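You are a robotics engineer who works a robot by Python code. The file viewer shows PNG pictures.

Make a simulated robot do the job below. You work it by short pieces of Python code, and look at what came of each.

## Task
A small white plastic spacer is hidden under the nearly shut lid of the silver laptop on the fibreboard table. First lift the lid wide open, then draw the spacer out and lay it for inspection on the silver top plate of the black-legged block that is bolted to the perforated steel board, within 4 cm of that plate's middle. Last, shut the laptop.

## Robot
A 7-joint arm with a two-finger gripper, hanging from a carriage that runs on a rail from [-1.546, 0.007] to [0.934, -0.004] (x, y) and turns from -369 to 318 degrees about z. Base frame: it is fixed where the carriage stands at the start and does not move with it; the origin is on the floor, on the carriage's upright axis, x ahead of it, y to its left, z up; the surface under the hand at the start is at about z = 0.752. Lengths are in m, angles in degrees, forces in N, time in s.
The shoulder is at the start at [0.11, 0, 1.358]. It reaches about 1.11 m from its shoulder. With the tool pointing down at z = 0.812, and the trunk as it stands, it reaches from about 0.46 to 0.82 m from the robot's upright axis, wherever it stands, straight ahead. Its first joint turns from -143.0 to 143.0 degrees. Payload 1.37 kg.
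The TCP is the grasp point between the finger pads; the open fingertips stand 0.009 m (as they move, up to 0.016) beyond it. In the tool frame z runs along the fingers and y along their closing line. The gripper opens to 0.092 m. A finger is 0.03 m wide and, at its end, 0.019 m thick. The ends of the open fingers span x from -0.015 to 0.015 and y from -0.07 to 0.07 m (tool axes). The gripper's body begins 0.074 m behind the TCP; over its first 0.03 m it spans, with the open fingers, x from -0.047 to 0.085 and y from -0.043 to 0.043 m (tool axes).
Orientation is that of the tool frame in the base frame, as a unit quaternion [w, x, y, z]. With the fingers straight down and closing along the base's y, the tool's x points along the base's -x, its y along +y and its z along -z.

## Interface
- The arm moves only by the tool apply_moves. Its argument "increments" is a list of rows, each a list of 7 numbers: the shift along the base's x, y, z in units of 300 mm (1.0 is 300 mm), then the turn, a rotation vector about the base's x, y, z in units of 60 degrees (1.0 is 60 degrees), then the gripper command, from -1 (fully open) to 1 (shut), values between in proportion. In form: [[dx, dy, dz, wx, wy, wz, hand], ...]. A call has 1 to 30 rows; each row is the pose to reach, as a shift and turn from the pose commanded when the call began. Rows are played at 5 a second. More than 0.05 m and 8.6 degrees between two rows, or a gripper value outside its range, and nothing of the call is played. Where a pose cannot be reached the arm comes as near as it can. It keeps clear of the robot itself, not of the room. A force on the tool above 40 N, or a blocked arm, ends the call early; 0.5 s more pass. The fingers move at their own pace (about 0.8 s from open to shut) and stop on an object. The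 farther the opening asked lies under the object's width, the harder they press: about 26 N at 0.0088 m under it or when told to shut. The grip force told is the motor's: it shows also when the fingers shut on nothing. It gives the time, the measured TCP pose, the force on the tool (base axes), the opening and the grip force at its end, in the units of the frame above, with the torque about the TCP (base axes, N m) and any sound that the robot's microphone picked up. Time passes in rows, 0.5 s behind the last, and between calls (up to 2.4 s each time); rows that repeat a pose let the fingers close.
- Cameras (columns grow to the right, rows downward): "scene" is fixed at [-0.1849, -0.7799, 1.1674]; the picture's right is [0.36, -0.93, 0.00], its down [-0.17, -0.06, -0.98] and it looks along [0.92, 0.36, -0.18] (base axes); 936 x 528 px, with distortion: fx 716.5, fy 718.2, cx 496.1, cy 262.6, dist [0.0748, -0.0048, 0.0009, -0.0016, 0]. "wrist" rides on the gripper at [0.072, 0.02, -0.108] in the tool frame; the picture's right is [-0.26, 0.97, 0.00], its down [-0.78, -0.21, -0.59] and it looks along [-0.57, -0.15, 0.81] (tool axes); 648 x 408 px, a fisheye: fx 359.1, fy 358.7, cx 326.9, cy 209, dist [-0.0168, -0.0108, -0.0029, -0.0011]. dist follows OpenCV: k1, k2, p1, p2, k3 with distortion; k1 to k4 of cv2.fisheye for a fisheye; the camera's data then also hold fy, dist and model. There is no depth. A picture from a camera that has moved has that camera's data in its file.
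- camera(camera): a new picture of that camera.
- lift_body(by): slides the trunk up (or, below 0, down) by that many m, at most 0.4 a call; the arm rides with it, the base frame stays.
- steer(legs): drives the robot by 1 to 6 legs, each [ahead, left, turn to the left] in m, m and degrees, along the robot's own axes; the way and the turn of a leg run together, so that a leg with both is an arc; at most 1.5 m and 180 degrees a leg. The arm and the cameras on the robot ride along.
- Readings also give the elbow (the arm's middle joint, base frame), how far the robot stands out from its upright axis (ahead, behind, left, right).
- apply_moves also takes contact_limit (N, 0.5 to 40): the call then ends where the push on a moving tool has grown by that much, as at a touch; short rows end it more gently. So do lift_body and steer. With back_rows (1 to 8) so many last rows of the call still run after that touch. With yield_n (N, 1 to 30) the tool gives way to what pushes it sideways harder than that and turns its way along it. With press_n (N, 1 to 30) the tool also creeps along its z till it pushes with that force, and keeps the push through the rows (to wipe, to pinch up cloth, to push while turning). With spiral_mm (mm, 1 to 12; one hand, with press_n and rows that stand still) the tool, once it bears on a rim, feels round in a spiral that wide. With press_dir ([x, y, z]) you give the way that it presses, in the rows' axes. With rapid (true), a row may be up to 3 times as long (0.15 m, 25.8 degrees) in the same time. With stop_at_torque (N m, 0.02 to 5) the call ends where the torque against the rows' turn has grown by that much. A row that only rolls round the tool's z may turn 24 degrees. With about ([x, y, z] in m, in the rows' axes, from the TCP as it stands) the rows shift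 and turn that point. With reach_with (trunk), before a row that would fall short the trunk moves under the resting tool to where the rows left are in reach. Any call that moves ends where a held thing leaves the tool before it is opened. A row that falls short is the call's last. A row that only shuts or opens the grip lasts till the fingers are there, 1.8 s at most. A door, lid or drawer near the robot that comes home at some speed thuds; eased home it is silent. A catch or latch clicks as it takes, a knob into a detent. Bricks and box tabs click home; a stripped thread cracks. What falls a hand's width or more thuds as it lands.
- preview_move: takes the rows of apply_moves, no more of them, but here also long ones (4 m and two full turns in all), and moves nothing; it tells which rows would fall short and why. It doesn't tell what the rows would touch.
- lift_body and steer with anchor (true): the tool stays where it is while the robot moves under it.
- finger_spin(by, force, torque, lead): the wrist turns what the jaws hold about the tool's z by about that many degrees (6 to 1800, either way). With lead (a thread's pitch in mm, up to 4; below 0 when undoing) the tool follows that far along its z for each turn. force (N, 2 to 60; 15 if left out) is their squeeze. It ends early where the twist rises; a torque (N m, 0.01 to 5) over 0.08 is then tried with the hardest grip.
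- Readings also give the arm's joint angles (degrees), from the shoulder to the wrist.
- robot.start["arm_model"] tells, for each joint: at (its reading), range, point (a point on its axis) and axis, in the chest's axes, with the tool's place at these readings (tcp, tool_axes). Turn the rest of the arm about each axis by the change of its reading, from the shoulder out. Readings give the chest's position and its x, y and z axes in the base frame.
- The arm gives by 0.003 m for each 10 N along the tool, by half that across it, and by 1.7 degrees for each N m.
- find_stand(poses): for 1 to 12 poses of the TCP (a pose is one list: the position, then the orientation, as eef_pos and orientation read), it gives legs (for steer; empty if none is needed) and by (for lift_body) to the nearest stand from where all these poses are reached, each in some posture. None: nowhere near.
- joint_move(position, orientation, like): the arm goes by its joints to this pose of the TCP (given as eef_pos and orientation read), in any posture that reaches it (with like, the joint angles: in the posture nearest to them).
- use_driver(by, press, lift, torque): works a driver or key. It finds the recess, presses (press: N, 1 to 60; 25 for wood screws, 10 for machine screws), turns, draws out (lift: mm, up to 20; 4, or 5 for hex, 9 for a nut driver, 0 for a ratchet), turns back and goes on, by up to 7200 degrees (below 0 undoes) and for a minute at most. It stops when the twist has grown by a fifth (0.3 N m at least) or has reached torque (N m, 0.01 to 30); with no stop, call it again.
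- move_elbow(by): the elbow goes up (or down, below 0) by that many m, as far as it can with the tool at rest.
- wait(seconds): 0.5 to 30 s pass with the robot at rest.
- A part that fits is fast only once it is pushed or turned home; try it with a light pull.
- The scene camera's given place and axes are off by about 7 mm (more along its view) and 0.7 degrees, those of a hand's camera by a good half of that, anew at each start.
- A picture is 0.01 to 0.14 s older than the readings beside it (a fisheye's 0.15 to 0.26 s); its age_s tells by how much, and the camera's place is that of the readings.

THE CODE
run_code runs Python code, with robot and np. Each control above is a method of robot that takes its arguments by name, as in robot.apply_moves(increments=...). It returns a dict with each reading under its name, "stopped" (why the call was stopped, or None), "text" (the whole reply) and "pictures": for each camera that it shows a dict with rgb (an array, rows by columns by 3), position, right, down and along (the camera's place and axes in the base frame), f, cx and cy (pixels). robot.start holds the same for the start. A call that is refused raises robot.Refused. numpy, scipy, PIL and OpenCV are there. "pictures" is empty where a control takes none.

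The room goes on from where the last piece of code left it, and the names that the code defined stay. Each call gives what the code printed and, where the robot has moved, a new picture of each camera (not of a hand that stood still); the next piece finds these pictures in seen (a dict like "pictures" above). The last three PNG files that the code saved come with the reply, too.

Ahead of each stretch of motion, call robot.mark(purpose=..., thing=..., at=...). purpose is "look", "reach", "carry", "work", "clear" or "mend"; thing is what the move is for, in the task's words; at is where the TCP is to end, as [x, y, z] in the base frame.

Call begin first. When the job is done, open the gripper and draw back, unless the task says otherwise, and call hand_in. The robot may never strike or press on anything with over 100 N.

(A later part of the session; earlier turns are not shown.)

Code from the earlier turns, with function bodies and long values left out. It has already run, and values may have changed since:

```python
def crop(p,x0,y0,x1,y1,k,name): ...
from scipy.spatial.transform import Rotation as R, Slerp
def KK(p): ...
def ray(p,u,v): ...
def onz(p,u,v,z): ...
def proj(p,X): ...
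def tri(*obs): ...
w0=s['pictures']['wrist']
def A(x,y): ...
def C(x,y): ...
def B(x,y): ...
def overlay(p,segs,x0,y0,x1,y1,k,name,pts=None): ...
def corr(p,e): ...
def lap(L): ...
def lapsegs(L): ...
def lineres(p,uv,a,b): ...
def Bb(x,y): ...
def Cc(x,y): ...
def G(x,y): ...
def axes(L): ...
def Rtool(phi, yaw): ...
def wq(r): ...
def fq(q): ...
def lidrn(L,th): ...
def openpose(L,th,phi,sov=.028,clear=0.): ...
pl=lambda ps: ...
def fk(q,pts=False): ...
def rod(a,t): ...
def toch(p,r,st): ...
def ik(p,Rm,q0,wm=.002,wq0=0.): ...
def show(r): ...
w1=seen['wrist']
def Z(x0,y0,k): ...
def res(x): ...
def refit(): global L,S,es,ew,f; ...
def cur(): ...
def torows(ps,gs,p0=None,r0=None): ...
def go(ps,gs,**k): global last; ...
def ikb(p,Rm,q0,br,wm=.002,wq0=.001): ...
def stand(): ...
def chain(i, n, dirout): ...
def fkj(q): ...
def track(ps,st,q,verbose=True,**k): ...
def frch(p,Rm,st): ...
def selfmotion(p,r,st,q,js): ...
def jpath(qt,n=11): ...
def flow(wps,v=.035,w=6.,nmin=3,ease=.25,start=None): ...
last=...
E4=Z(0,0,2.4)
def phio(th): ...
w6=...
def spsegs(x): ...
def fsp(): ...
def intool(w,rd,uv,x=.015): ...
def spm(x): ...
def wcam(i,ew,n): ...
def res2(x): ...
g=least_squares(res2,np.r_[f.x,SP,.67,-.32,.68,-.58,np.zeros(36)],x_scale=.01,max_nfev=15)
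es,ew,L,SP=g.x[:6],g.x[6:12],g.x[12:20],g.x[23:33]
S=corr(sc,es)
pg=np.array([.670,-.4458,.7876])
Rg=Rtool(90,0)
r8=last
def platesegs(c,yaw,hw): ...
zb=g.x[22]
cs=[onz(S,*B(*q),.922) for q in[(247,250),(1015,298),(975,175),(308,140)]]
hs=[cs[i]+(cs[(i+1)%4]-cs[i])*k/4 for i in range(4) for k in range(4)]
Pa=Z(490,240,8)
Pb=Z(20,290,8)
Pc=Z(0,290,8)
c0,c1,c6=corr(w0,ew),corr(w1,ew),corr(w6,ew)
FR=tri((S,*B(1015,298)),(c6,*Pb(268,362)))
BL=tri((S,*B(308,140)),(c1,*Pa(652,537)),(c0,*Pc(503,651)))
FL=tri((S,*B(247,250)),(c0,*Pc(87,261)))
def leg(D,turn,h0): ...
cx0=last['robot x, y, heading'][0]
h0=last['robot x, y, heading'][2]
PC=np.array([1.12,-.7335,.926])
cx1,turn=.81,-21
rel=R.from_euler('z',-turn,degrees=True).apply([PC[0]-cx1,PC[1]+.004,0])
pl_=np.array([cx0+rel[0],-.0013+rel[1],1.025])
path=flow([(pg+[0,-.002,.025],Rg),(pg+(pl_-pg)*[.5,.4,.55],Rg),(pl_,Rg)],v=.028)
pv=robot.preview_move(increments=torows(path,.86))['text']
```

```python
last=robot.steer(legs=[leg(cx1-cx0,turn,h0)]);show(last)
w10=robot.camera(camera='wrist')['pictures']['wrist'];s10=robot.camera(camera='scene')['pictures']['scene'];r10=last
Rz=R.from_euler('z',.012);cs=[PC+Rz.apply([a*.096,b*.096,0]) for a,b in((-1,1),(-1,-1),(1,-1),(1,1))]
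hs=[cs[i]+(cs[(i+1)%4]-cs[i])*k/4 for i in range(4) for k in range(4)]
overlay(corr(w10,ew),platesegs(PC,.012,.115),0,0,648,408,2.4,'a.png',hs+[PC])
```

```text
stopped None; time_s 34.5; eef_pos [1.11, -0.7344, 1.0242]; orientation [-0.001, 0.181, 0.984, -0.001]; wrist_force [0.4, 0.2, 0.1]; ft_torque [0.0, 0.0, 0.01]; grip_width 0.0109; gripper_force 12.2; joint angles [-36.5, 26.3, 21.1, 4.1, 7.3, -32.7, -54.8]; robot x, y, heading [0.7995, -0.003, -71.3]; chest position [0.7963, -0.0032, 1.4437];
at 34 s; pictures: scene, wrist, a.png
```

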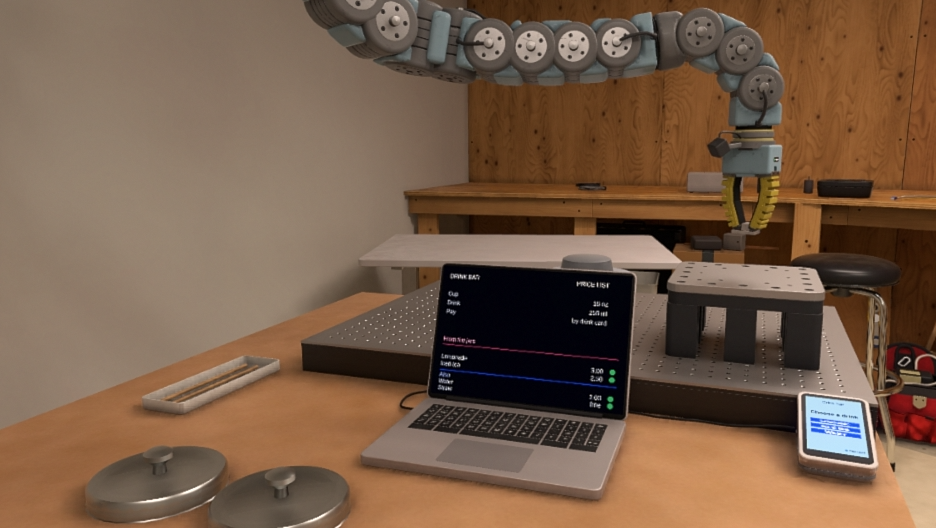

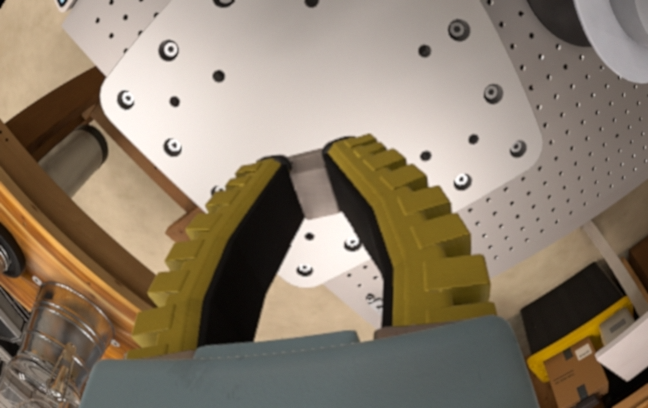

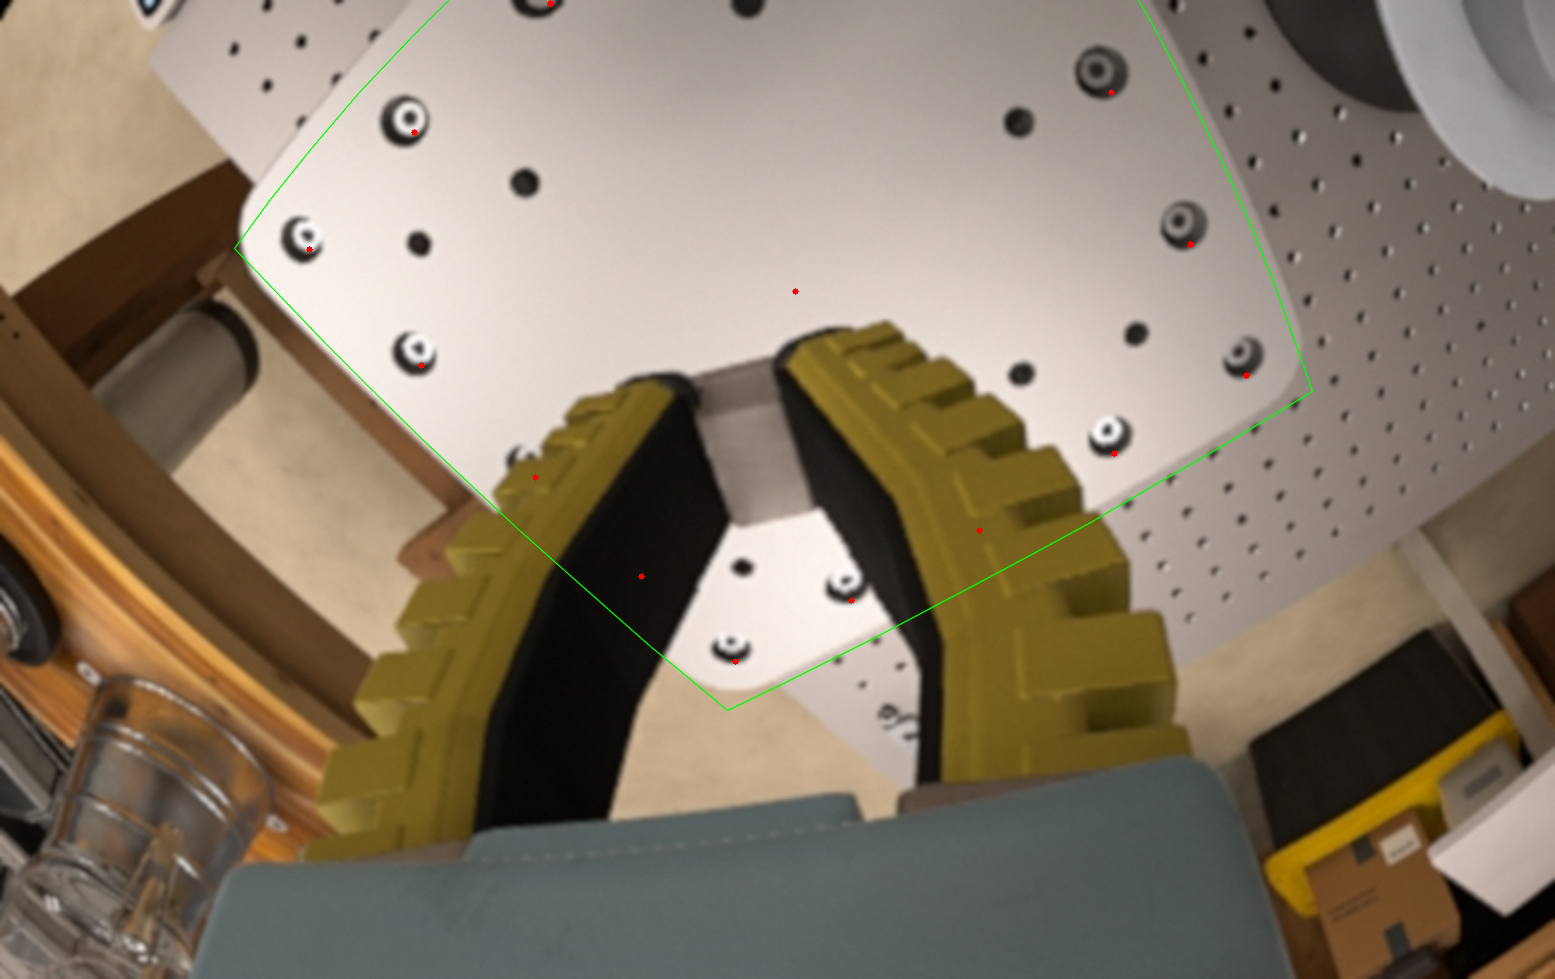

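```python
c10=corr(w10,ew)
FR=tri((S,*B(1015,298)),(c10,*E4(302,240)));BL=tri((S,*B(308,140)),(c10,*E4(1243,357)));print(FR,BL)
PC=(FR[0]+BL[0])/2;print(PC)
Rp=Rtool(90,np.radians(-20.8))
pp=PC+Rp.apply([0,-.002,0])+[0,0,.0226]
path=flow([(pp+[0,0,.008],Rp)],v=.02)
pv=robot.preview_move(increments=torows(path+[(pp-[0,0,.004],Rp)],.86))['text'];print(pv)
if pv.startswith('every row') and abs(PC[2]-.926)<.003:
    robot.mark(purpose='carry',thing='white plastic spacer',at=[float(v) for v in pp])
    go(path,.86)
    go([(pp+[0,0,dz],Rp) for dz in(.005,.003,.0015,0,-.0015,-.003,-.0045)],.86,contact_limit=2.5)
    s11=robot.camera(camera='scene')['pictures']['scene'];u,v=proj(corr(s11,es),cur()[0])[0].astype(int)
    crop(s11,u-45,v-35,u+45,v+45,10,'b.png')
```

```text
(array([ 1.0219, -0.83  ,  0.9269]), [0.00036885078439406044, 0.0003688507843937672]) (array([ 1.2096, -0.6355,  0.9245]), [0.0005033112096143021, 0.0005033112096144583])
[ 1.1158 -0.7327  0.9257]
every row is in reach
stopped None; time_s 35.7; eef_pos [1.1149, -0.734, 0.9573]; orientation [-0.002, 0.181, 0.984, 0.0]; wrist_force [-0.3, -0.6, -0.4]; ft_torque [-0.03, 0.0, 0.0]; grip_width 0.0109; gripper_force 12.7; joint angles [-29.8, 25.9, 16.1, 1.8, 6.4, -29.0, -52.7]; robot x, y, heading [0.7999, -0.003, -71.3]; chest position [0.7967, -0.0031, 1.4437]; 
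  > joints allow a turn about the tool's z of: [220.0, -130.0]
target [ 1.115  -0.7346  0.9563] err [-0.0001  0.0006  0.001 ] [ 0.0414  0.2253 -0.0453]
stopped stopped in row 4: the force on the tool changed by as much as was asked; the commanded pose now lies on the row's line, as far along as the tool got; time_s 37.0; eef_pos [1.1154, -0.7354, 0.9528]; orientation [0.002, 0.181, 0.983, 0.003]; wrist_force [0.0, -0.6, 0.4]; ft_torque [0.02, 0.01, -0.02]; grip_width 0.0115; gripper_force 12.6; joint angles [-27.6, 26.0, 14.8, 1.4, 6.2, -28.5, -52.4]; robot x, y, heading [0.7999, -0.0031, -71.3]; chest position [0.7968, -0.0033, 1.4436]; 
  > joints allow a turn about the tool's z of: [220.0, -130.0]
  > stopped in row 4: the force on the tool changed by as much as was asked; the commanded pose now lies on the row's line, as far along as the tool got
target [ 1.115  -0.7346  0.9438] err [ 0.0004 -0.0008  0.009 ] [ 0.2969 -0.2876 -0.066 ]
at 37 s; pictures: scene, wrist, b.png
```

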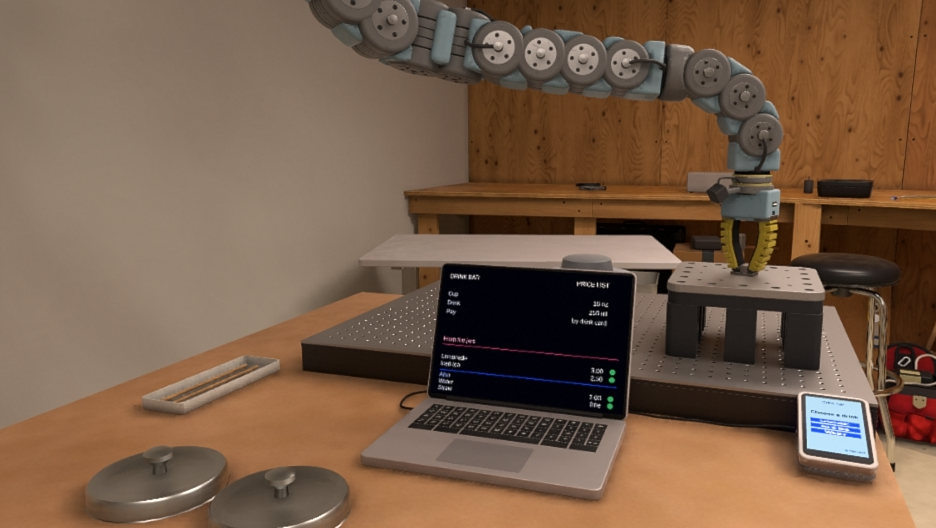

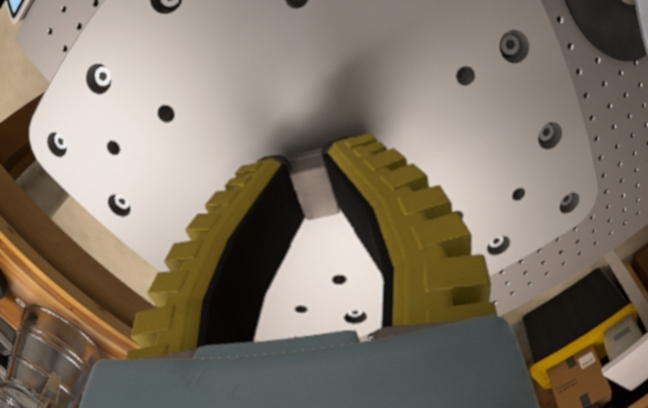

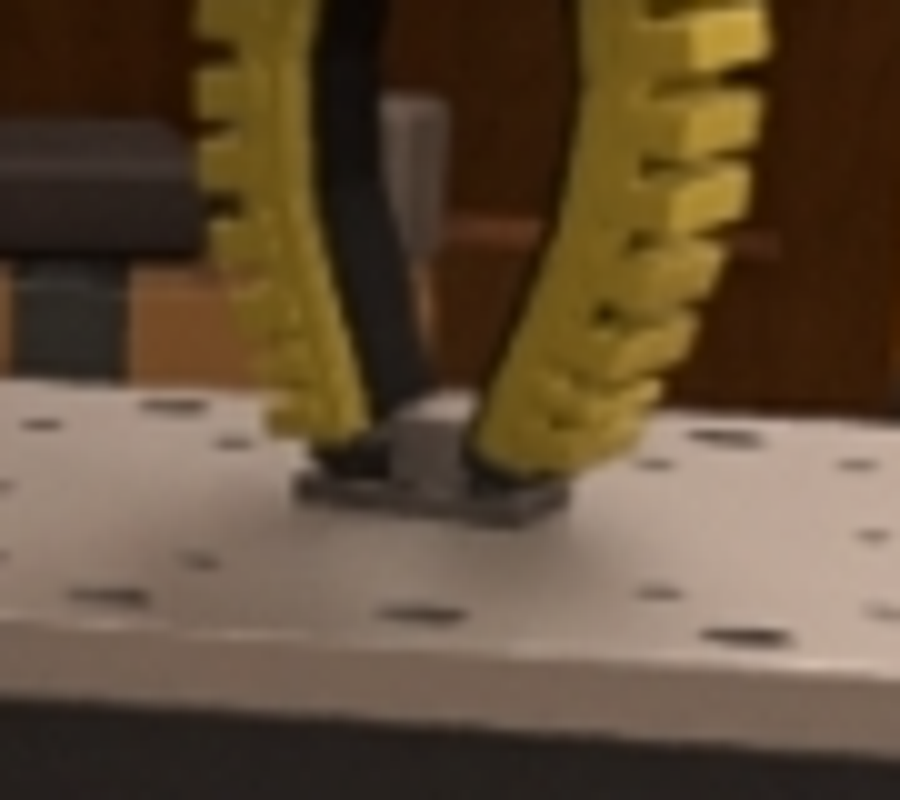

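```python
w11=robot.camera(camera='wrist')['pictures']['wrist'];r11=last;c11=corr(w11,ew)
p8,R8=np.array(r8['eef_pos']),fq(r8['orientation']);p_,r_=cur()
mv=lambda X:p_+(r_*R8.inv()).apply(X-p8)
overlay(corr(s11,es),[(mv(a),mv(b)) for a,b in spsegs(SP)],u-30,v-15,u+30,v+35,18,'b.png')
crop(s11,u-30,v-15,u+30,v+35,18,'c.png')
for a,b,c in[(E4(302,240),(57,144),B(1015,298)),(E4(1243,357),(569,202),B(308,140)),(E4(404,121),(98,78),B(813,286)),(E4(1101,72),(514,45),B(280,190)),(E4(525,183),(165.5,113.5),B(761,260)),(E4(1019,122),(465,75),B(367,195))]:
    print(tri((c10,*a),(c11,*b))[0],tri((S,*c),(c11,*b))[0])
print(mv(SP[:3]))
crop(w11,220,100,400,240,6,'a.png')
```

```text
[ 1.0253 -0.8231  0.9371] [ 1.0249 -0.8315  0.9277]
[ 1.1983 -0.6402  0.9402] [ 1.2187 -0.6348  0.9229]
[ 1.024  -0.7786  0.9367] [ 1.0233 -0.7841  0.9273]
[ 1.1109 -0.6413  0.9384] [ 1.1179 -0.6376  0.9252]
[ 1.0566 -0.7623  0.9442] [ 1.0581 -0.7713  0.9265]
[ 1.1086 -0.6661  0.9463] [ 1.1188 -0.6629  0.925 ]
[ 1.1143 -0.7354  0.9301]
at 37 s; pictures: b.png, c.png, a.png
```

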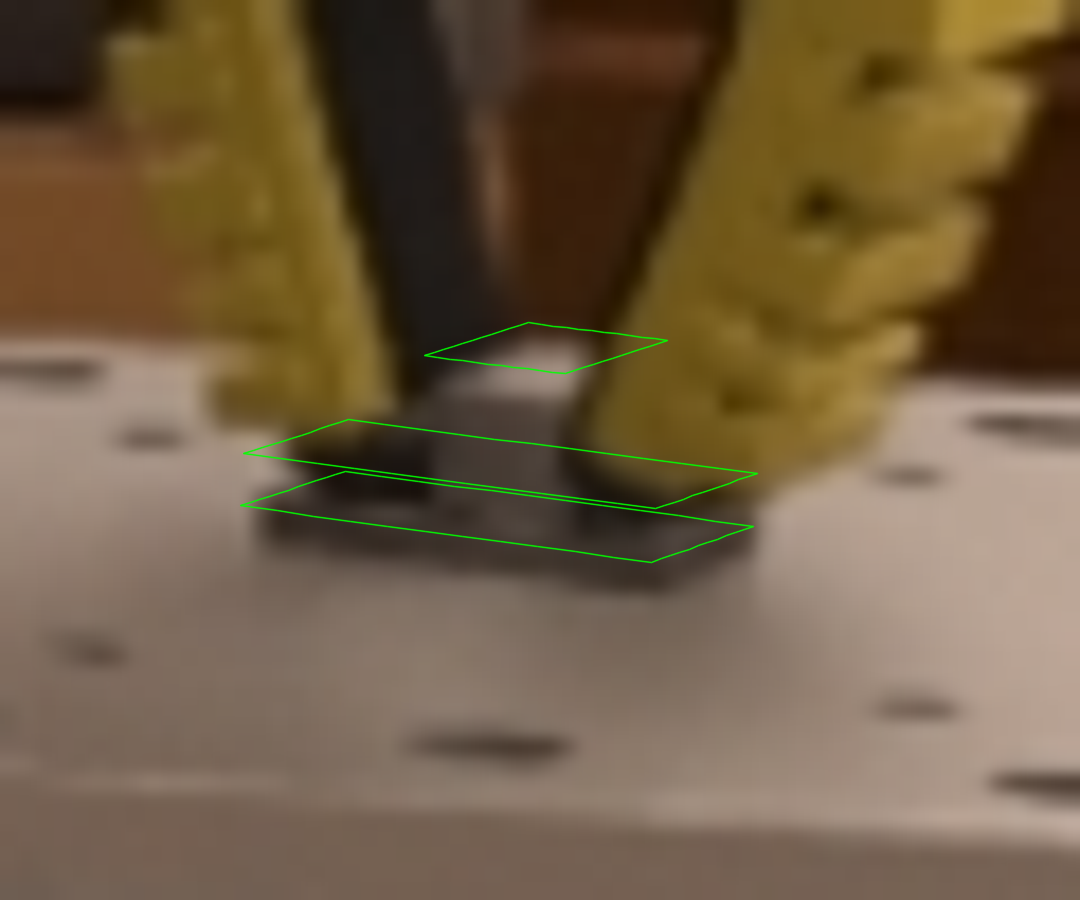

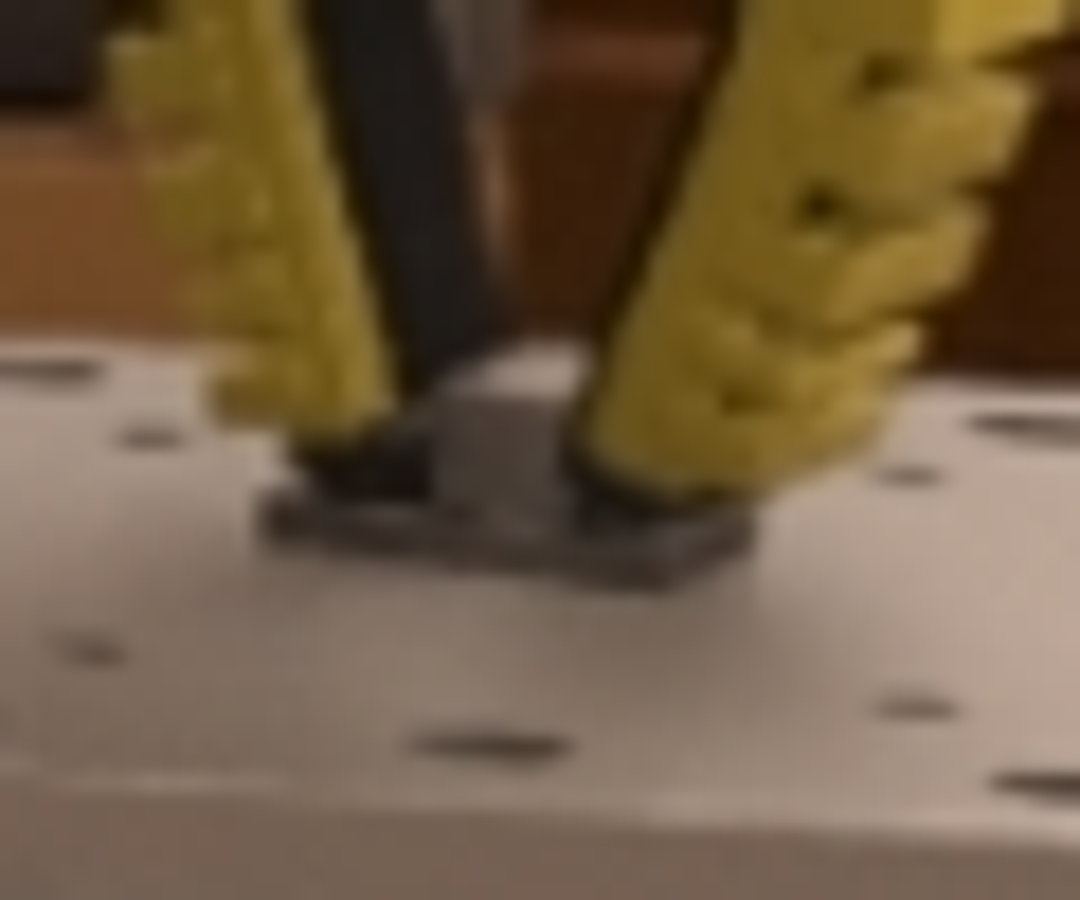

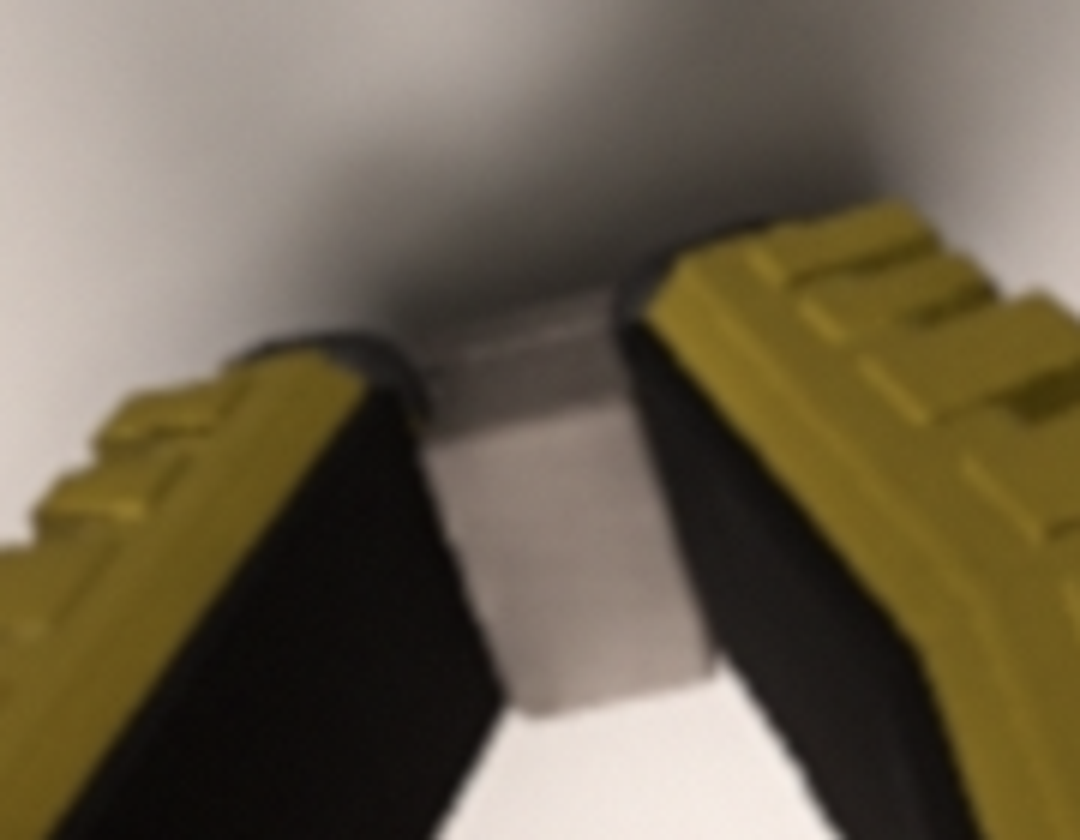

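```python
def closepose(L,th,phi,sov=.032,clear=0.,dy=0.,yaw=0.):
    ex,ey,ez=axes(L);H=np.array([L[0],L[1],L[5]])+ey*dy;r,n=lidrn(L,th);Rt=Rtool(phi,L[2]+yaw);E=H+r*L[4]+n*(L[7]+.0005)
    Q=E+sov*Rt.apply([0,0,1]) if phi<th else E-sov*r
    return Q-Rt.apply([.015+clear,0,.016]),Rt
qn=np.array(last['joint angles']);cxn,_,hn=last['robot x, y, heading'];p_,r_=cur()
for cx in(.16,.19,.22,.25):
  for f0,f1 in((80,95),(80,105),(90,90)):
   for dy in(0,-.04):
    phic=lambda th:np.interp(th,[0,60,108],[f1,f1,f0])
    pb,Rb=closepose(L,108,f0,clear=.02,dy=dy);pa=pb+[0,0,.055]
    turn=np.degrees(np.arctan2(pa[1],pa[0]-cx)-np.arctan2(p_[1],p_[0]-cxn))
    st3=(cx-.002,hn+turn,.17)
    ps=[(pa,Rb),(pb,Rb)]+[closepose(L,th,phic(th),dy=dy) for th in(108,100,90,80,70,60,50,40,30,15,0)]
    print(cx,f0,f1,dy,round(turn),*track(ps,st3,qn,False,wm=.0003,wq0=.002))
```

```text
0.16 80 95 0 36 [-35.  24.  27.  -8.  12. -17. -64.] 0.71 X0.01 0.70 0.75 0.78 0.79 0.80 0.84 0.92 0.96 0.96 0.89 0.75
0.16 80 95 -0.04 34 [-25.  24.  21.  -6.   9. -18. -61.] X0.02 X0.02 X0.01 0.68 0.76 0.78 0.79 0.78 0.77 0.78 0.79 0.72 0.61
0.16 80 105 0 36 [-26.  24.  19.  -5.   0. -21. -49.] 0.71 X0.01 0.70 0.74 0.77 0.78 0.77 0.75 0.74 0.72 0.72 0.67 0.56
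0.16 80 105 -0.04 34 [ -6.  24.   7.  -5.  -8. -22. -44.] X0.02 X0.02 X0.01 X0.00 0.76 0.79 0.78 0.76 0.78 0.78 0.76 0.69 0.58
0.16 90 90 0 36 [-30.  27.  27. -11.  11. -13. -70.] X0.02 X0.03 X0.02 0.72 0.76 0.78 0.85 0.96 1.00 1.00 0.99 0.91 0.79
0.16 90 90 -0.04 34 [-27.  25.  24.  -8.  14. -16. -69.] X0.04 X0.05 X0.04 X0.02 0.73 0.79 0.81 0.82 0.84 0.87 0.87 0.80 0.67
0.19 80 95 0 35 [-30.  28.  27. -12.   2. -13. -64.] 0.72 0.67 0.67 0.71 0.86 0.94 1.00 1.00 1.00 1.00 0.99 0.90 0.82
0.19 80 95 -0.04 33 [-33.  24.  26.  -7.  13. -18. -67.] 0.71 X0.01 0.70 0.74 0.77 0.78 0.79 0.83 0.90 0.93 0.93 0.87 0.73
0.19 80 105 0 35 [-42.  19.  27.  -2.  16. -24. -55.] 0.72 0.67 0.67 0.71 0.77 0.80 0.81 0.79 0.88 0.93 0.94 0.89 0.75
0.19 80 105 -0.04 33 [-24.  23.  18.  -4.   0. -22. -52.] 0.71 X0.01 0.70 0.74 0.76 0.76 0.75 0.73 0.72 0.70 0.71 0.65 0.56
0.19 90 90 0 35 [-21.  30.  25. -16.   1.  -9. -68.] X0.00 X0.01 0.71 0.74 0.78 0.87 0.99 1.00 1.00 1.00 0.98 0.97 0.94
0.19 90 90 -0.04 33 [-32.  26.  28.  -9.  15. -15. -75.] X0.02 X0.03 X0.02 0.72 0.76 0.78 0.83 0.93 1.00 1.00 0.99 0.91 0.77
0.22 80 95 0 34 [-22.  30.  25. -16.  -9. -10. -60.] 0.76 0.67 0.77 0.88 1.00 1.00 1.00 1.00 X0.00 1.00 1.00 0.98 0.96
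0.22 80 95 -0.04 32 [-31.  26.  27. -10.   6. -15. -70.] 0.72 0.67 0.68 0.70 0.84 0.92 0.98 1.00 1.00 1.00 0.99 0.90 0.75
0.22 80 105 0 34 [-41.  23.  28.  -7.   6. -20. -59.] 0.76 0.67 0.77 0.85 0.93 0.95 0.95 0.94 1.00 1.00 1.00 0.93 0.79
0.22 80 105 -0.04 32 [-38.  19.  26.  -1.  14. -25. -57.] 0.72 0.67 0.68 0.71 0.76 0.78 0.79 0.79 0.86 0.90 0.91 0.85 0.71
0.22 90 90 0 34 [-22.  31.  28. -17.  -4.  -8. -70.] 0.77 0.72 0.72 0.73 0.91 1.00 X0.00 X0.01 X0.02 X0.01 X0.01 1.00 0.99
0.22 90 90 -0.04 32 [-22.  29.  25. -14.   5. -11. -74.] X0.00 X0.01 0.71 0.74 0.77 0.86 0.98 1.00 1.00 1.00 0.98 0.91 0.89
0.25 80 95 0 33 [-24.  31.  28. -17. -15.  -8. -60.] 0.92 0.84 0.93 1.00 1.00 X0.01 X0.01 X0.01 X0.02 X0.01 X0.01 1.00 1.00
0.25 80 95 -0.04 31 [-22.  29.  25. -14.  -5. -11. -66.] 0.75 0.68 0.76 0.87 0.98 1.00 1.00 1.00 1.00 1.00 0.98 0.94 0.91
0.25 80 105 0 33 [-30.  28.  26. -13. -12. -14. -53.] 0.92 0.84 0.93 0.99 1.00 1.00 1.00 0.98 1.00 1.00 0.98 0.88 0.85
0.25 80 105 -0.04 31 [-43.  20.  29.  -4.  13. -22. -62.] 0.75 0.68 0.76 0.83 0.91 0.93 0.93 0.91 0.98 1.00 1.00 0.93 0.80
0.25 90 90 0 33 [-27.  31.  33. -17.  -6.  -8. -75.] 0.77 0.73 0.73 0.87 1.00 X0.01 X0.02 X0.03 X0.03 X0.03 X0.02 X0.01 1.00
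0.25 90 90 -0.04 31 [-19.  30.  25. -16.  -1.  -8. -74.] 0.77 0.72 0.73 0.73 0.89 1.00 1.00 X0.01 X0.01 X0.01 1.00 1.00 0.97
at 37 s; pictures: none, as the robot has not moved
```

```python
cx=.18;f0=78
pb,Rb=closepose(L,108,f0,clear=.02);pa=pb+[0.005,0,.06]
turn=35.
Rt=R.from_euler('z',-turn,degrees=True)
pup=Rt.apply(pa-[cx,-.0015,0])+[cxn,-.003,0];Rup=Rt*Rb
print(pa,pup)
p_,r_=cur()
path=[(p_,r_),(p_+[0,0,.001],r_)]+flow([(p_+[0,0,.025],r_),(pup,Rup)],v=.018,w=5,start=(p_+[0,0,.001],r_))
gs=[.55,.25]+[.25]*(len(path)-2)
pv=robot.preview_move(increments=torows(path,gs))['text'];print(pv)
print(track(path,stand(),qn,False,wm=.0003,wq0=.002))
robot.mark(purpose='clear',thing='white plastic spacer',at=[float(v) for v in pup])
if pv.startswith('every row'):
    go(path,gs)
    s12=robot.camera(camera='scene')['pictures']['scene'];w12=robot.camera(camera='wrist')['pictures']['wrist']
    overlay(corr(s12,es),[],650,200,850,320,6,'b.png',[PC])
```

```text
[ 0.9082 -0.4359  1.0201] [ 1.1472 -0.7765  1.0201]
every row is in reach
(array([-29.,  28.,  17.,   2.,  13., -27., -45.]), '0.73 0.73 0.74 0.75 0.76 0.75 0.74 0.72 0.70')
stopped None; time_s 39.8; eef_pos [1.1475, -0.7783, 1.0194]; orientation [0.101, 0.274, 0.956, -0.031]; wrist_force [0.4, 0.0, 0.3]; ft_torque [0.02, 0.02, -0.04]; grip_width 0.0355; gripper_force 2.2; joint angles [-31.2, 28.7, 18.6, 0.0, 11.0, -26.1, -46.5]; robot x, y, heading [0.7998, -0.0031, -71.3]; chest position [0.7967, -0.0033, 1.4437]; 
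  > joints allow a turn about the tool's z of: [220.0, -140.0]
target [ 1.1472 -0.7765  1.0201] err [ 0.0003 -0.0018 -0.0007] [-0.2575  0.0123  0.0557]
at 40 s; pictures: scene, wrist, b.png
```

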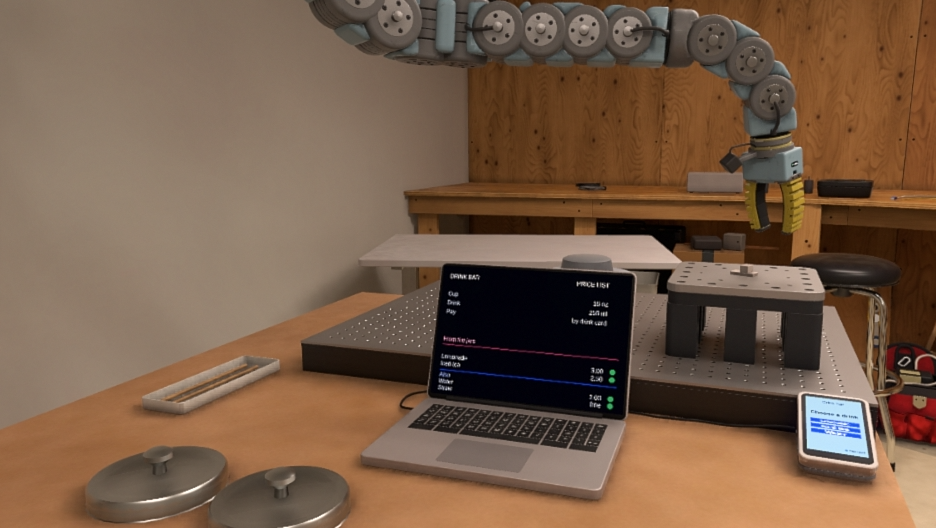

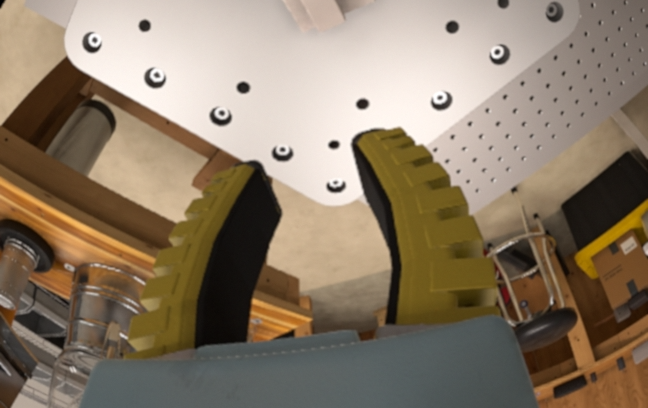

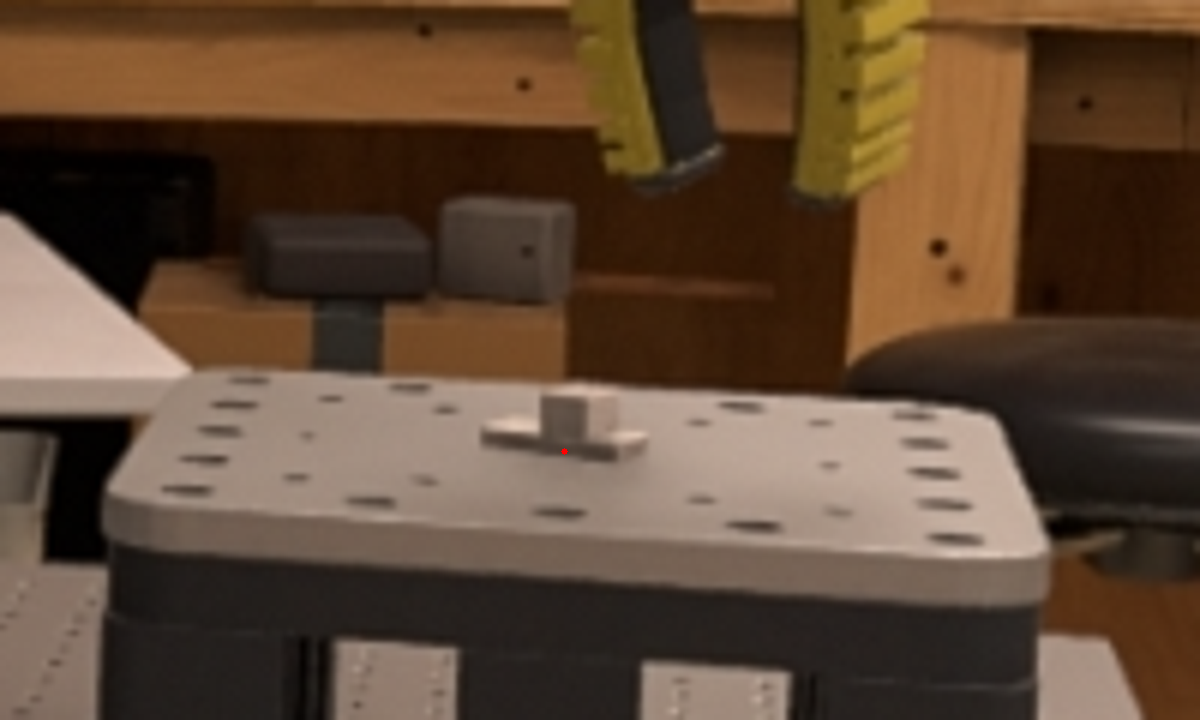

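```python
robot.mark(purpose='reach',thing='lid of the silver laptop',at=[float(v) for v in pb])
cxn,_,hn=last['robot x, y, heading']
last=robot.steer(legs=[leg(cx-cxn,turn,hn)]);show(last)
w13=robot.camera(camera='wrist')['pictures']['wrist']
L6=L.copy();L6[6]=np.radians(108)
overlay(corr(w13,ew),lapsegs(L6),0,0,648,408,2.4,'a.png')
for f1 in(100,105,110):
    phic=lambda th:np.interp(th,[0,55,108],[f1,f1,f0])
    ps=flow([(pb,Rb)],v=.02)+[closepose(L,th,phic(th)) for th in np.linspace(108,0,20)]
    print(f1,robot.preview_move(increments=torows(ps,1))['text'],*track(ps,stand(),last['joint angles'],False,wm=.0003,wq0=.002))
```

```text
stopped None; time_s 43.4; eef_pos [0.9088, -0.4257, 1.0193]; orientation [0.106, -0.031, 0.994, 0.001]; wrist_force [0.2, 0.2, 0.4]; ft_torque [-0.05, -0.03, 0.01]; grip_width 0.0355; gripper_force 3.1; joint angles [-31.2, 28.7, 18.6, 0.0, 11.0, -26.1, -46.5]; robot x, y, heading [0.1729, -0.0021, -35.7]; chest position [0.1752, -0.0016, 1.4426]; 
100 every row is in reach [-42.  21.  28.  -4.  17. -22. -60.] 0.72 0.70 0.69 0.67 0.67 0.66 0.67 0.71 0.77 0.83 0.85 0.88 0.89 0.90 0.89 0.92 0.95 0.97 0.98 0.98 0.96 0.93 0.90 0.85 0.79
105 every row is in reach [-36.  21.  24.  -3.  10. -23. -53.] 0.72 0.70 0.69 0.67 0.67 0.66 0.67 0.68 0.73 0.77 0.78 0.79 0.79 0.79 0.77 0.80 0.83 0.86 0.87 0.87 0.85 0.83 0.79 0.74 0.67
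110 every row is in reach [-28.  21.  19.  -2.   2. -25. -47.] 0.72 0.70 0.69 0.67 0.67 0.66 0.67 0.68 0.69 0.71 0.73 0.74 0.75 0.76 0.77 0.77 0.75 0.73 0.74 0.74 0.73 0.70 0.66 0.65 0.64
at 43 s; pictures: scene, wrist, a.png
```

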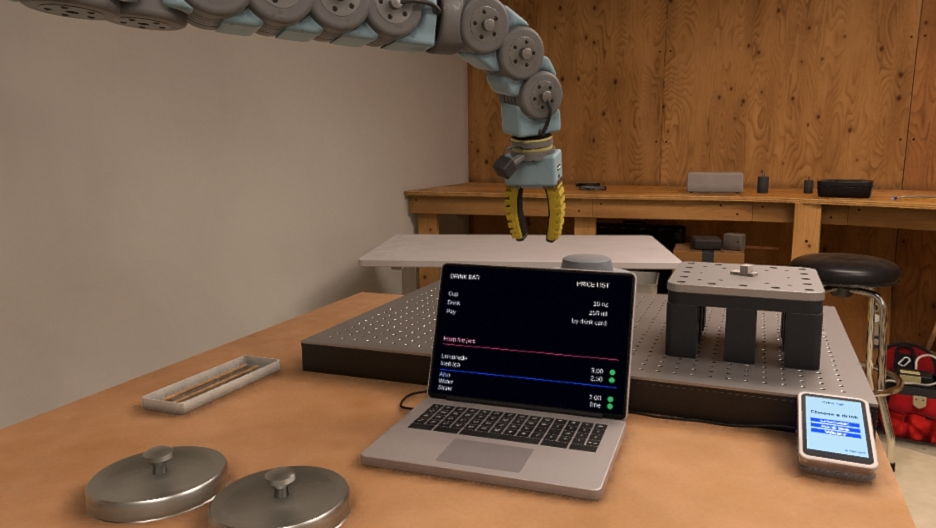

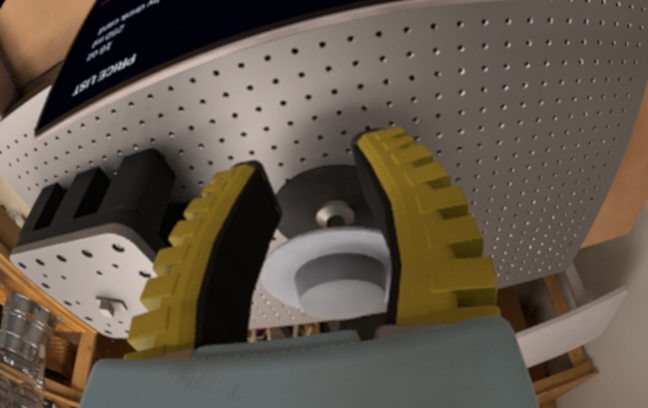

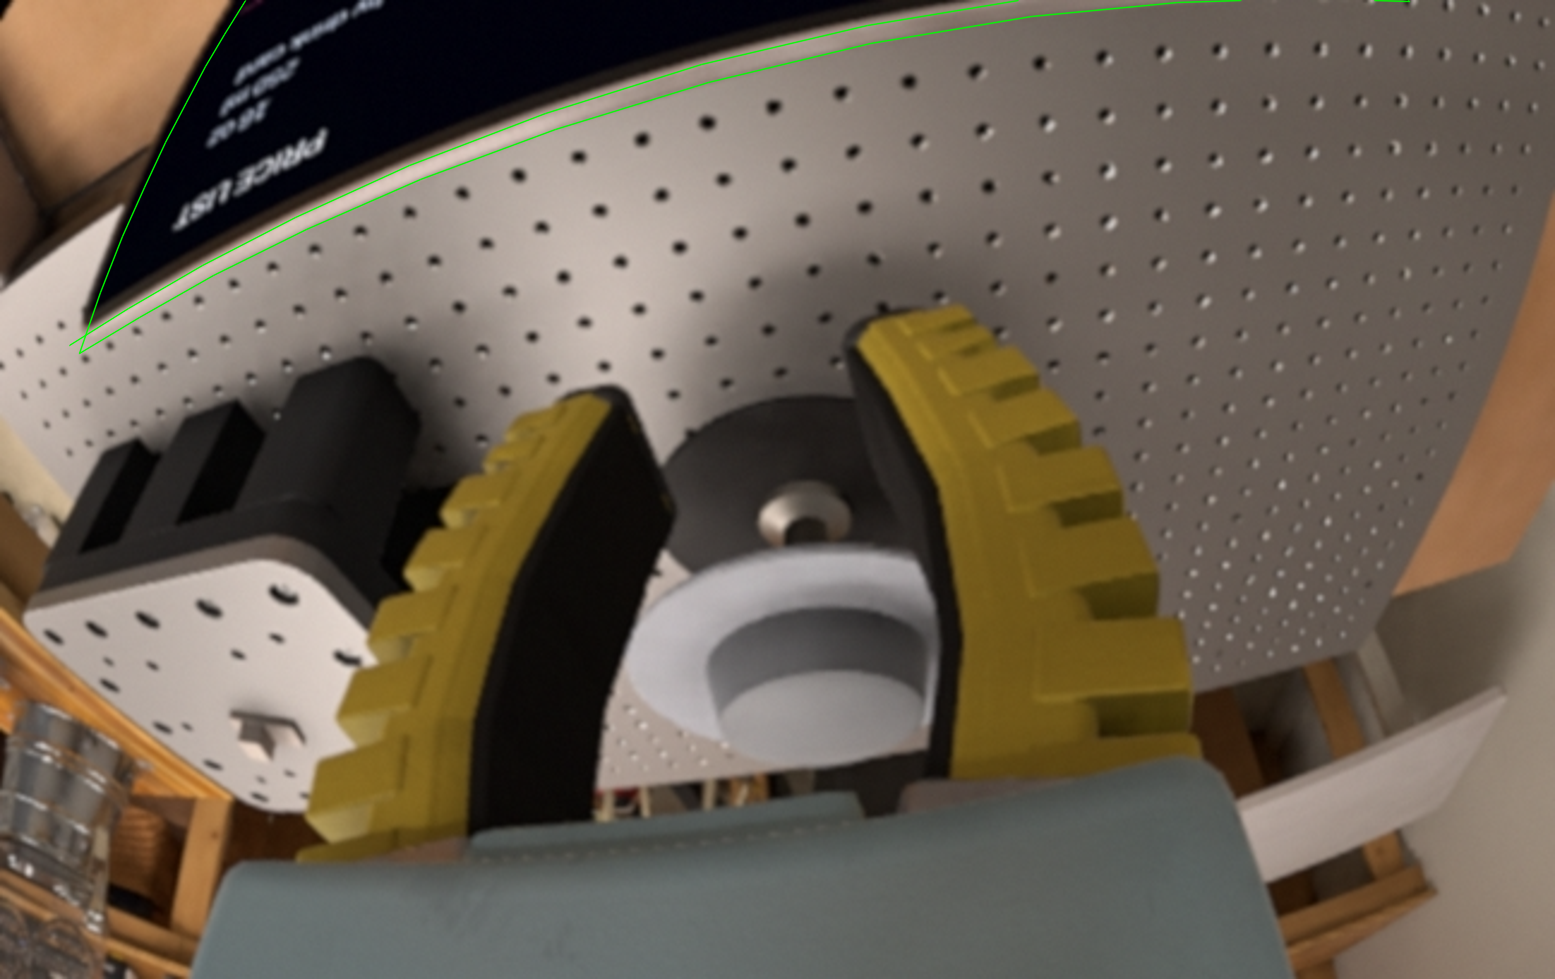

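```python
def closepose(L,th,phi,sov=.032,clear=0.):
    H=np.array([L[0],L[1],L[5]]);r,n=lidrn(L,th);Rt=Rtool(phi,L[2]);E=H+r*L[4]+n*(L[7]+.0005)
    if phi-th>90: return E-(sov+.03)*r-Rt.apply([-.015,0,.016]),Rt
    Q=E+sov*Rt.apply([0,0,1]) if phi<th else E-sov*r
    return Q-Rt.apply([.015+clear,0,.016]),Rt
phic=lambda th:np.interp(th,[0,25,55,108],[101,107,108,78])
p1,R1_=closepose(L,108,78,sov=.03,clear=.006)
path=flow([(p1+[.012,0,.015],R1_),(p1,R1_)],v=.018)
gs=list(np.linspace(.45,1,len(path)))
pv=robot.preview_move(increments=torows(path,gs))['text'];print(pv)
if pv.startswith('every row'):
    robot.mark(purpose='reach',thing='lid of the silver laptop',at=[float(v) for v in p1])
    go(path,gs)
    ths=[107,104]+list(np.linspace(100,12,20))+[8.5,6]
    arc=[closepose(L,th,phic(th),sov=.03) for th in ths]
    pv=robot.preview_move(increments=torows(arc,1))['text'];print(pv)
    if pv.startswith('every row') and last['stopped'] is None and np.linalg.norm(cur()[0]-p1)<.005:
        robot.mark(purpose='work',thing='lid of the silver laptop',at=[float(v) for v in closepose(L,0,101,sov=.03)[0]])
        go(arc,1)
        s14=robot.camera(camera='scene')['pictures']['scene']
        L7=L.copy();L7[6]=np.radians(6)
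        overlay(corr(s14,es),lapsegs(L7),340,370,660,520,5,'a.png')
```

```text
every row is in reach
stopped None; time_s 44.9; eef_pos [0.891, -0.4361, 0.96]; orientation [0.103, -0.028, 0.994, 0.004]; wrist_force [0.0, -0.4, -0.1]; ft_torque [-0.03, -0.02, 0.02]; grip_width 0.0003; gripper_force 17.3; joint angles [-27.6, 27.2, 17.0, -0.7, 13.7, -24.0, -48.1]; robot x, y, heading [0.1725, -0.0021, -35.7]; chest position [0.1749, -0.0016, 1.4426]; 
  > joints allow a turn about the tool's z of: [220.0, -130.0]
target [ 0.8891 -0.4366  0.9591] err [0.0019 0.0005 0.0009] [0.1162 0.171  0.3053]
every row is in reach
stopped None; time_s 50.1; eef_pos [0.6263, -0.45, 0.8033]; orientation [-0.107, -0.023, 0.994, -0.005]; wrist_force [0.1, -1.0, 0.3]; ft_torque [0.01, 0.0, 0.01]; grip_width 0.0003; gripper_force 16.7; joint angles [-41.6, 22.9, 28.8, -5.4, 8.8, -21.3, -57.8]; robot x, y, heading [0.1725, -0.0021, -35.7]; chest position [0.1749, -0.0016, 1.4426]; 
  > joints allow a turn about the tool's z of: [230.0, -140.0]
target [ 0.6287 -0.45    0.8038] err [-0.0024 -0.     -0.0005] [-0.28   -0.1592 -0.2525]
at 50 s; pictures: scene, wrist, a.png
```

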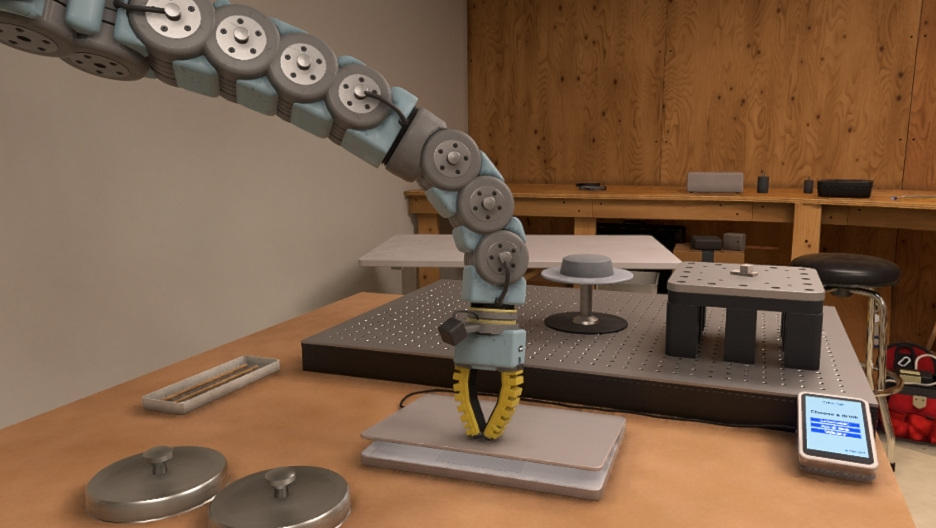

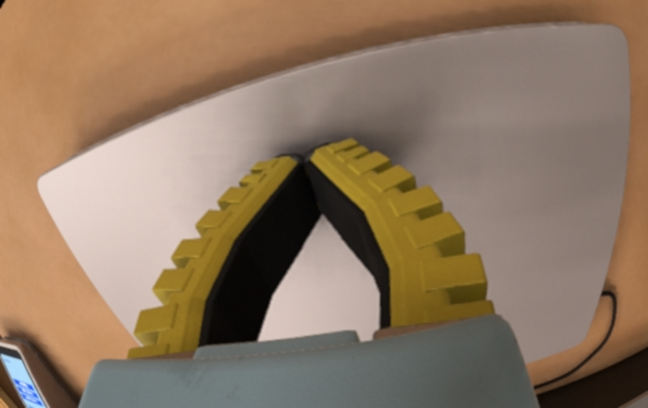

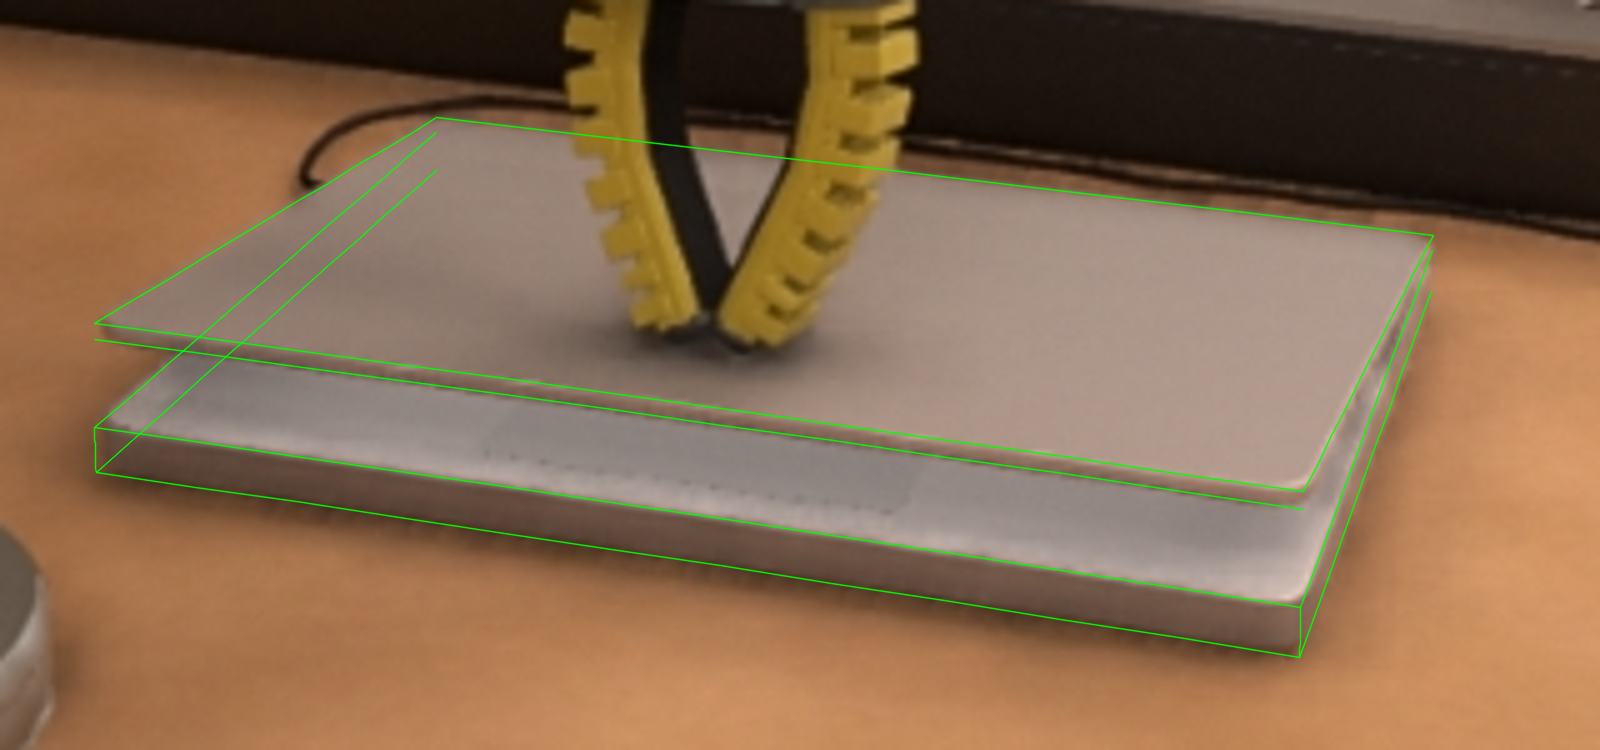

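```python
p_,r_=cur()
go([(p_+[-.0012*dz/.017,0,-dz],r_) for dz in(.004,.008,.012,.0145,.0165,.018,.0195,.021)],1,contact_limit=6)
s15=robot.camera(camera='scene')['pictures']['scene']
L7[6]=0
overlay(corr(s15,es),lapsegs(L7),340,370,660,520,5,'a.png');crop(s15,340,370,660,520,5,'b.png')
```

```text
stopped stopped in row 8: the force on the tool changed by as much as was asked; the commanded pose now lies on the row's line, as far along as the tool got; time_s 52.1; eef_pos [0.6279, -0.4502, 0.7872]; orientation [-0.107, -0.023, 0.994, -0.005]; wrist_force [0.8, 0.0, 0.3]; ft_torque [0.03, 0.0, -0.02]; grip_width 0.0003; gripper_force 17.7; joint angles [-39.2, 22.1, 27.0, -5.0, 10.2, -21.2, -57.0]; robot x, y, heading [0.1725, -0.0021, -35.7]; chest position [0.175, -0.0016, 1.4425]; 
  > joints allow a turn about the tool's z of: [220.0, -140.0]
  > stopped in row 8: the force on the tool changed by as much as was asked; the commanded pose now lies on the row's line, as far along as the tool got
target [ 0.6248 -0.45    0.7823] err [ 0.0031 -0.0002  0.0049] [0. 0. 0.]
at 52 s; pictures: scene, wrist, a.png, b.png
```

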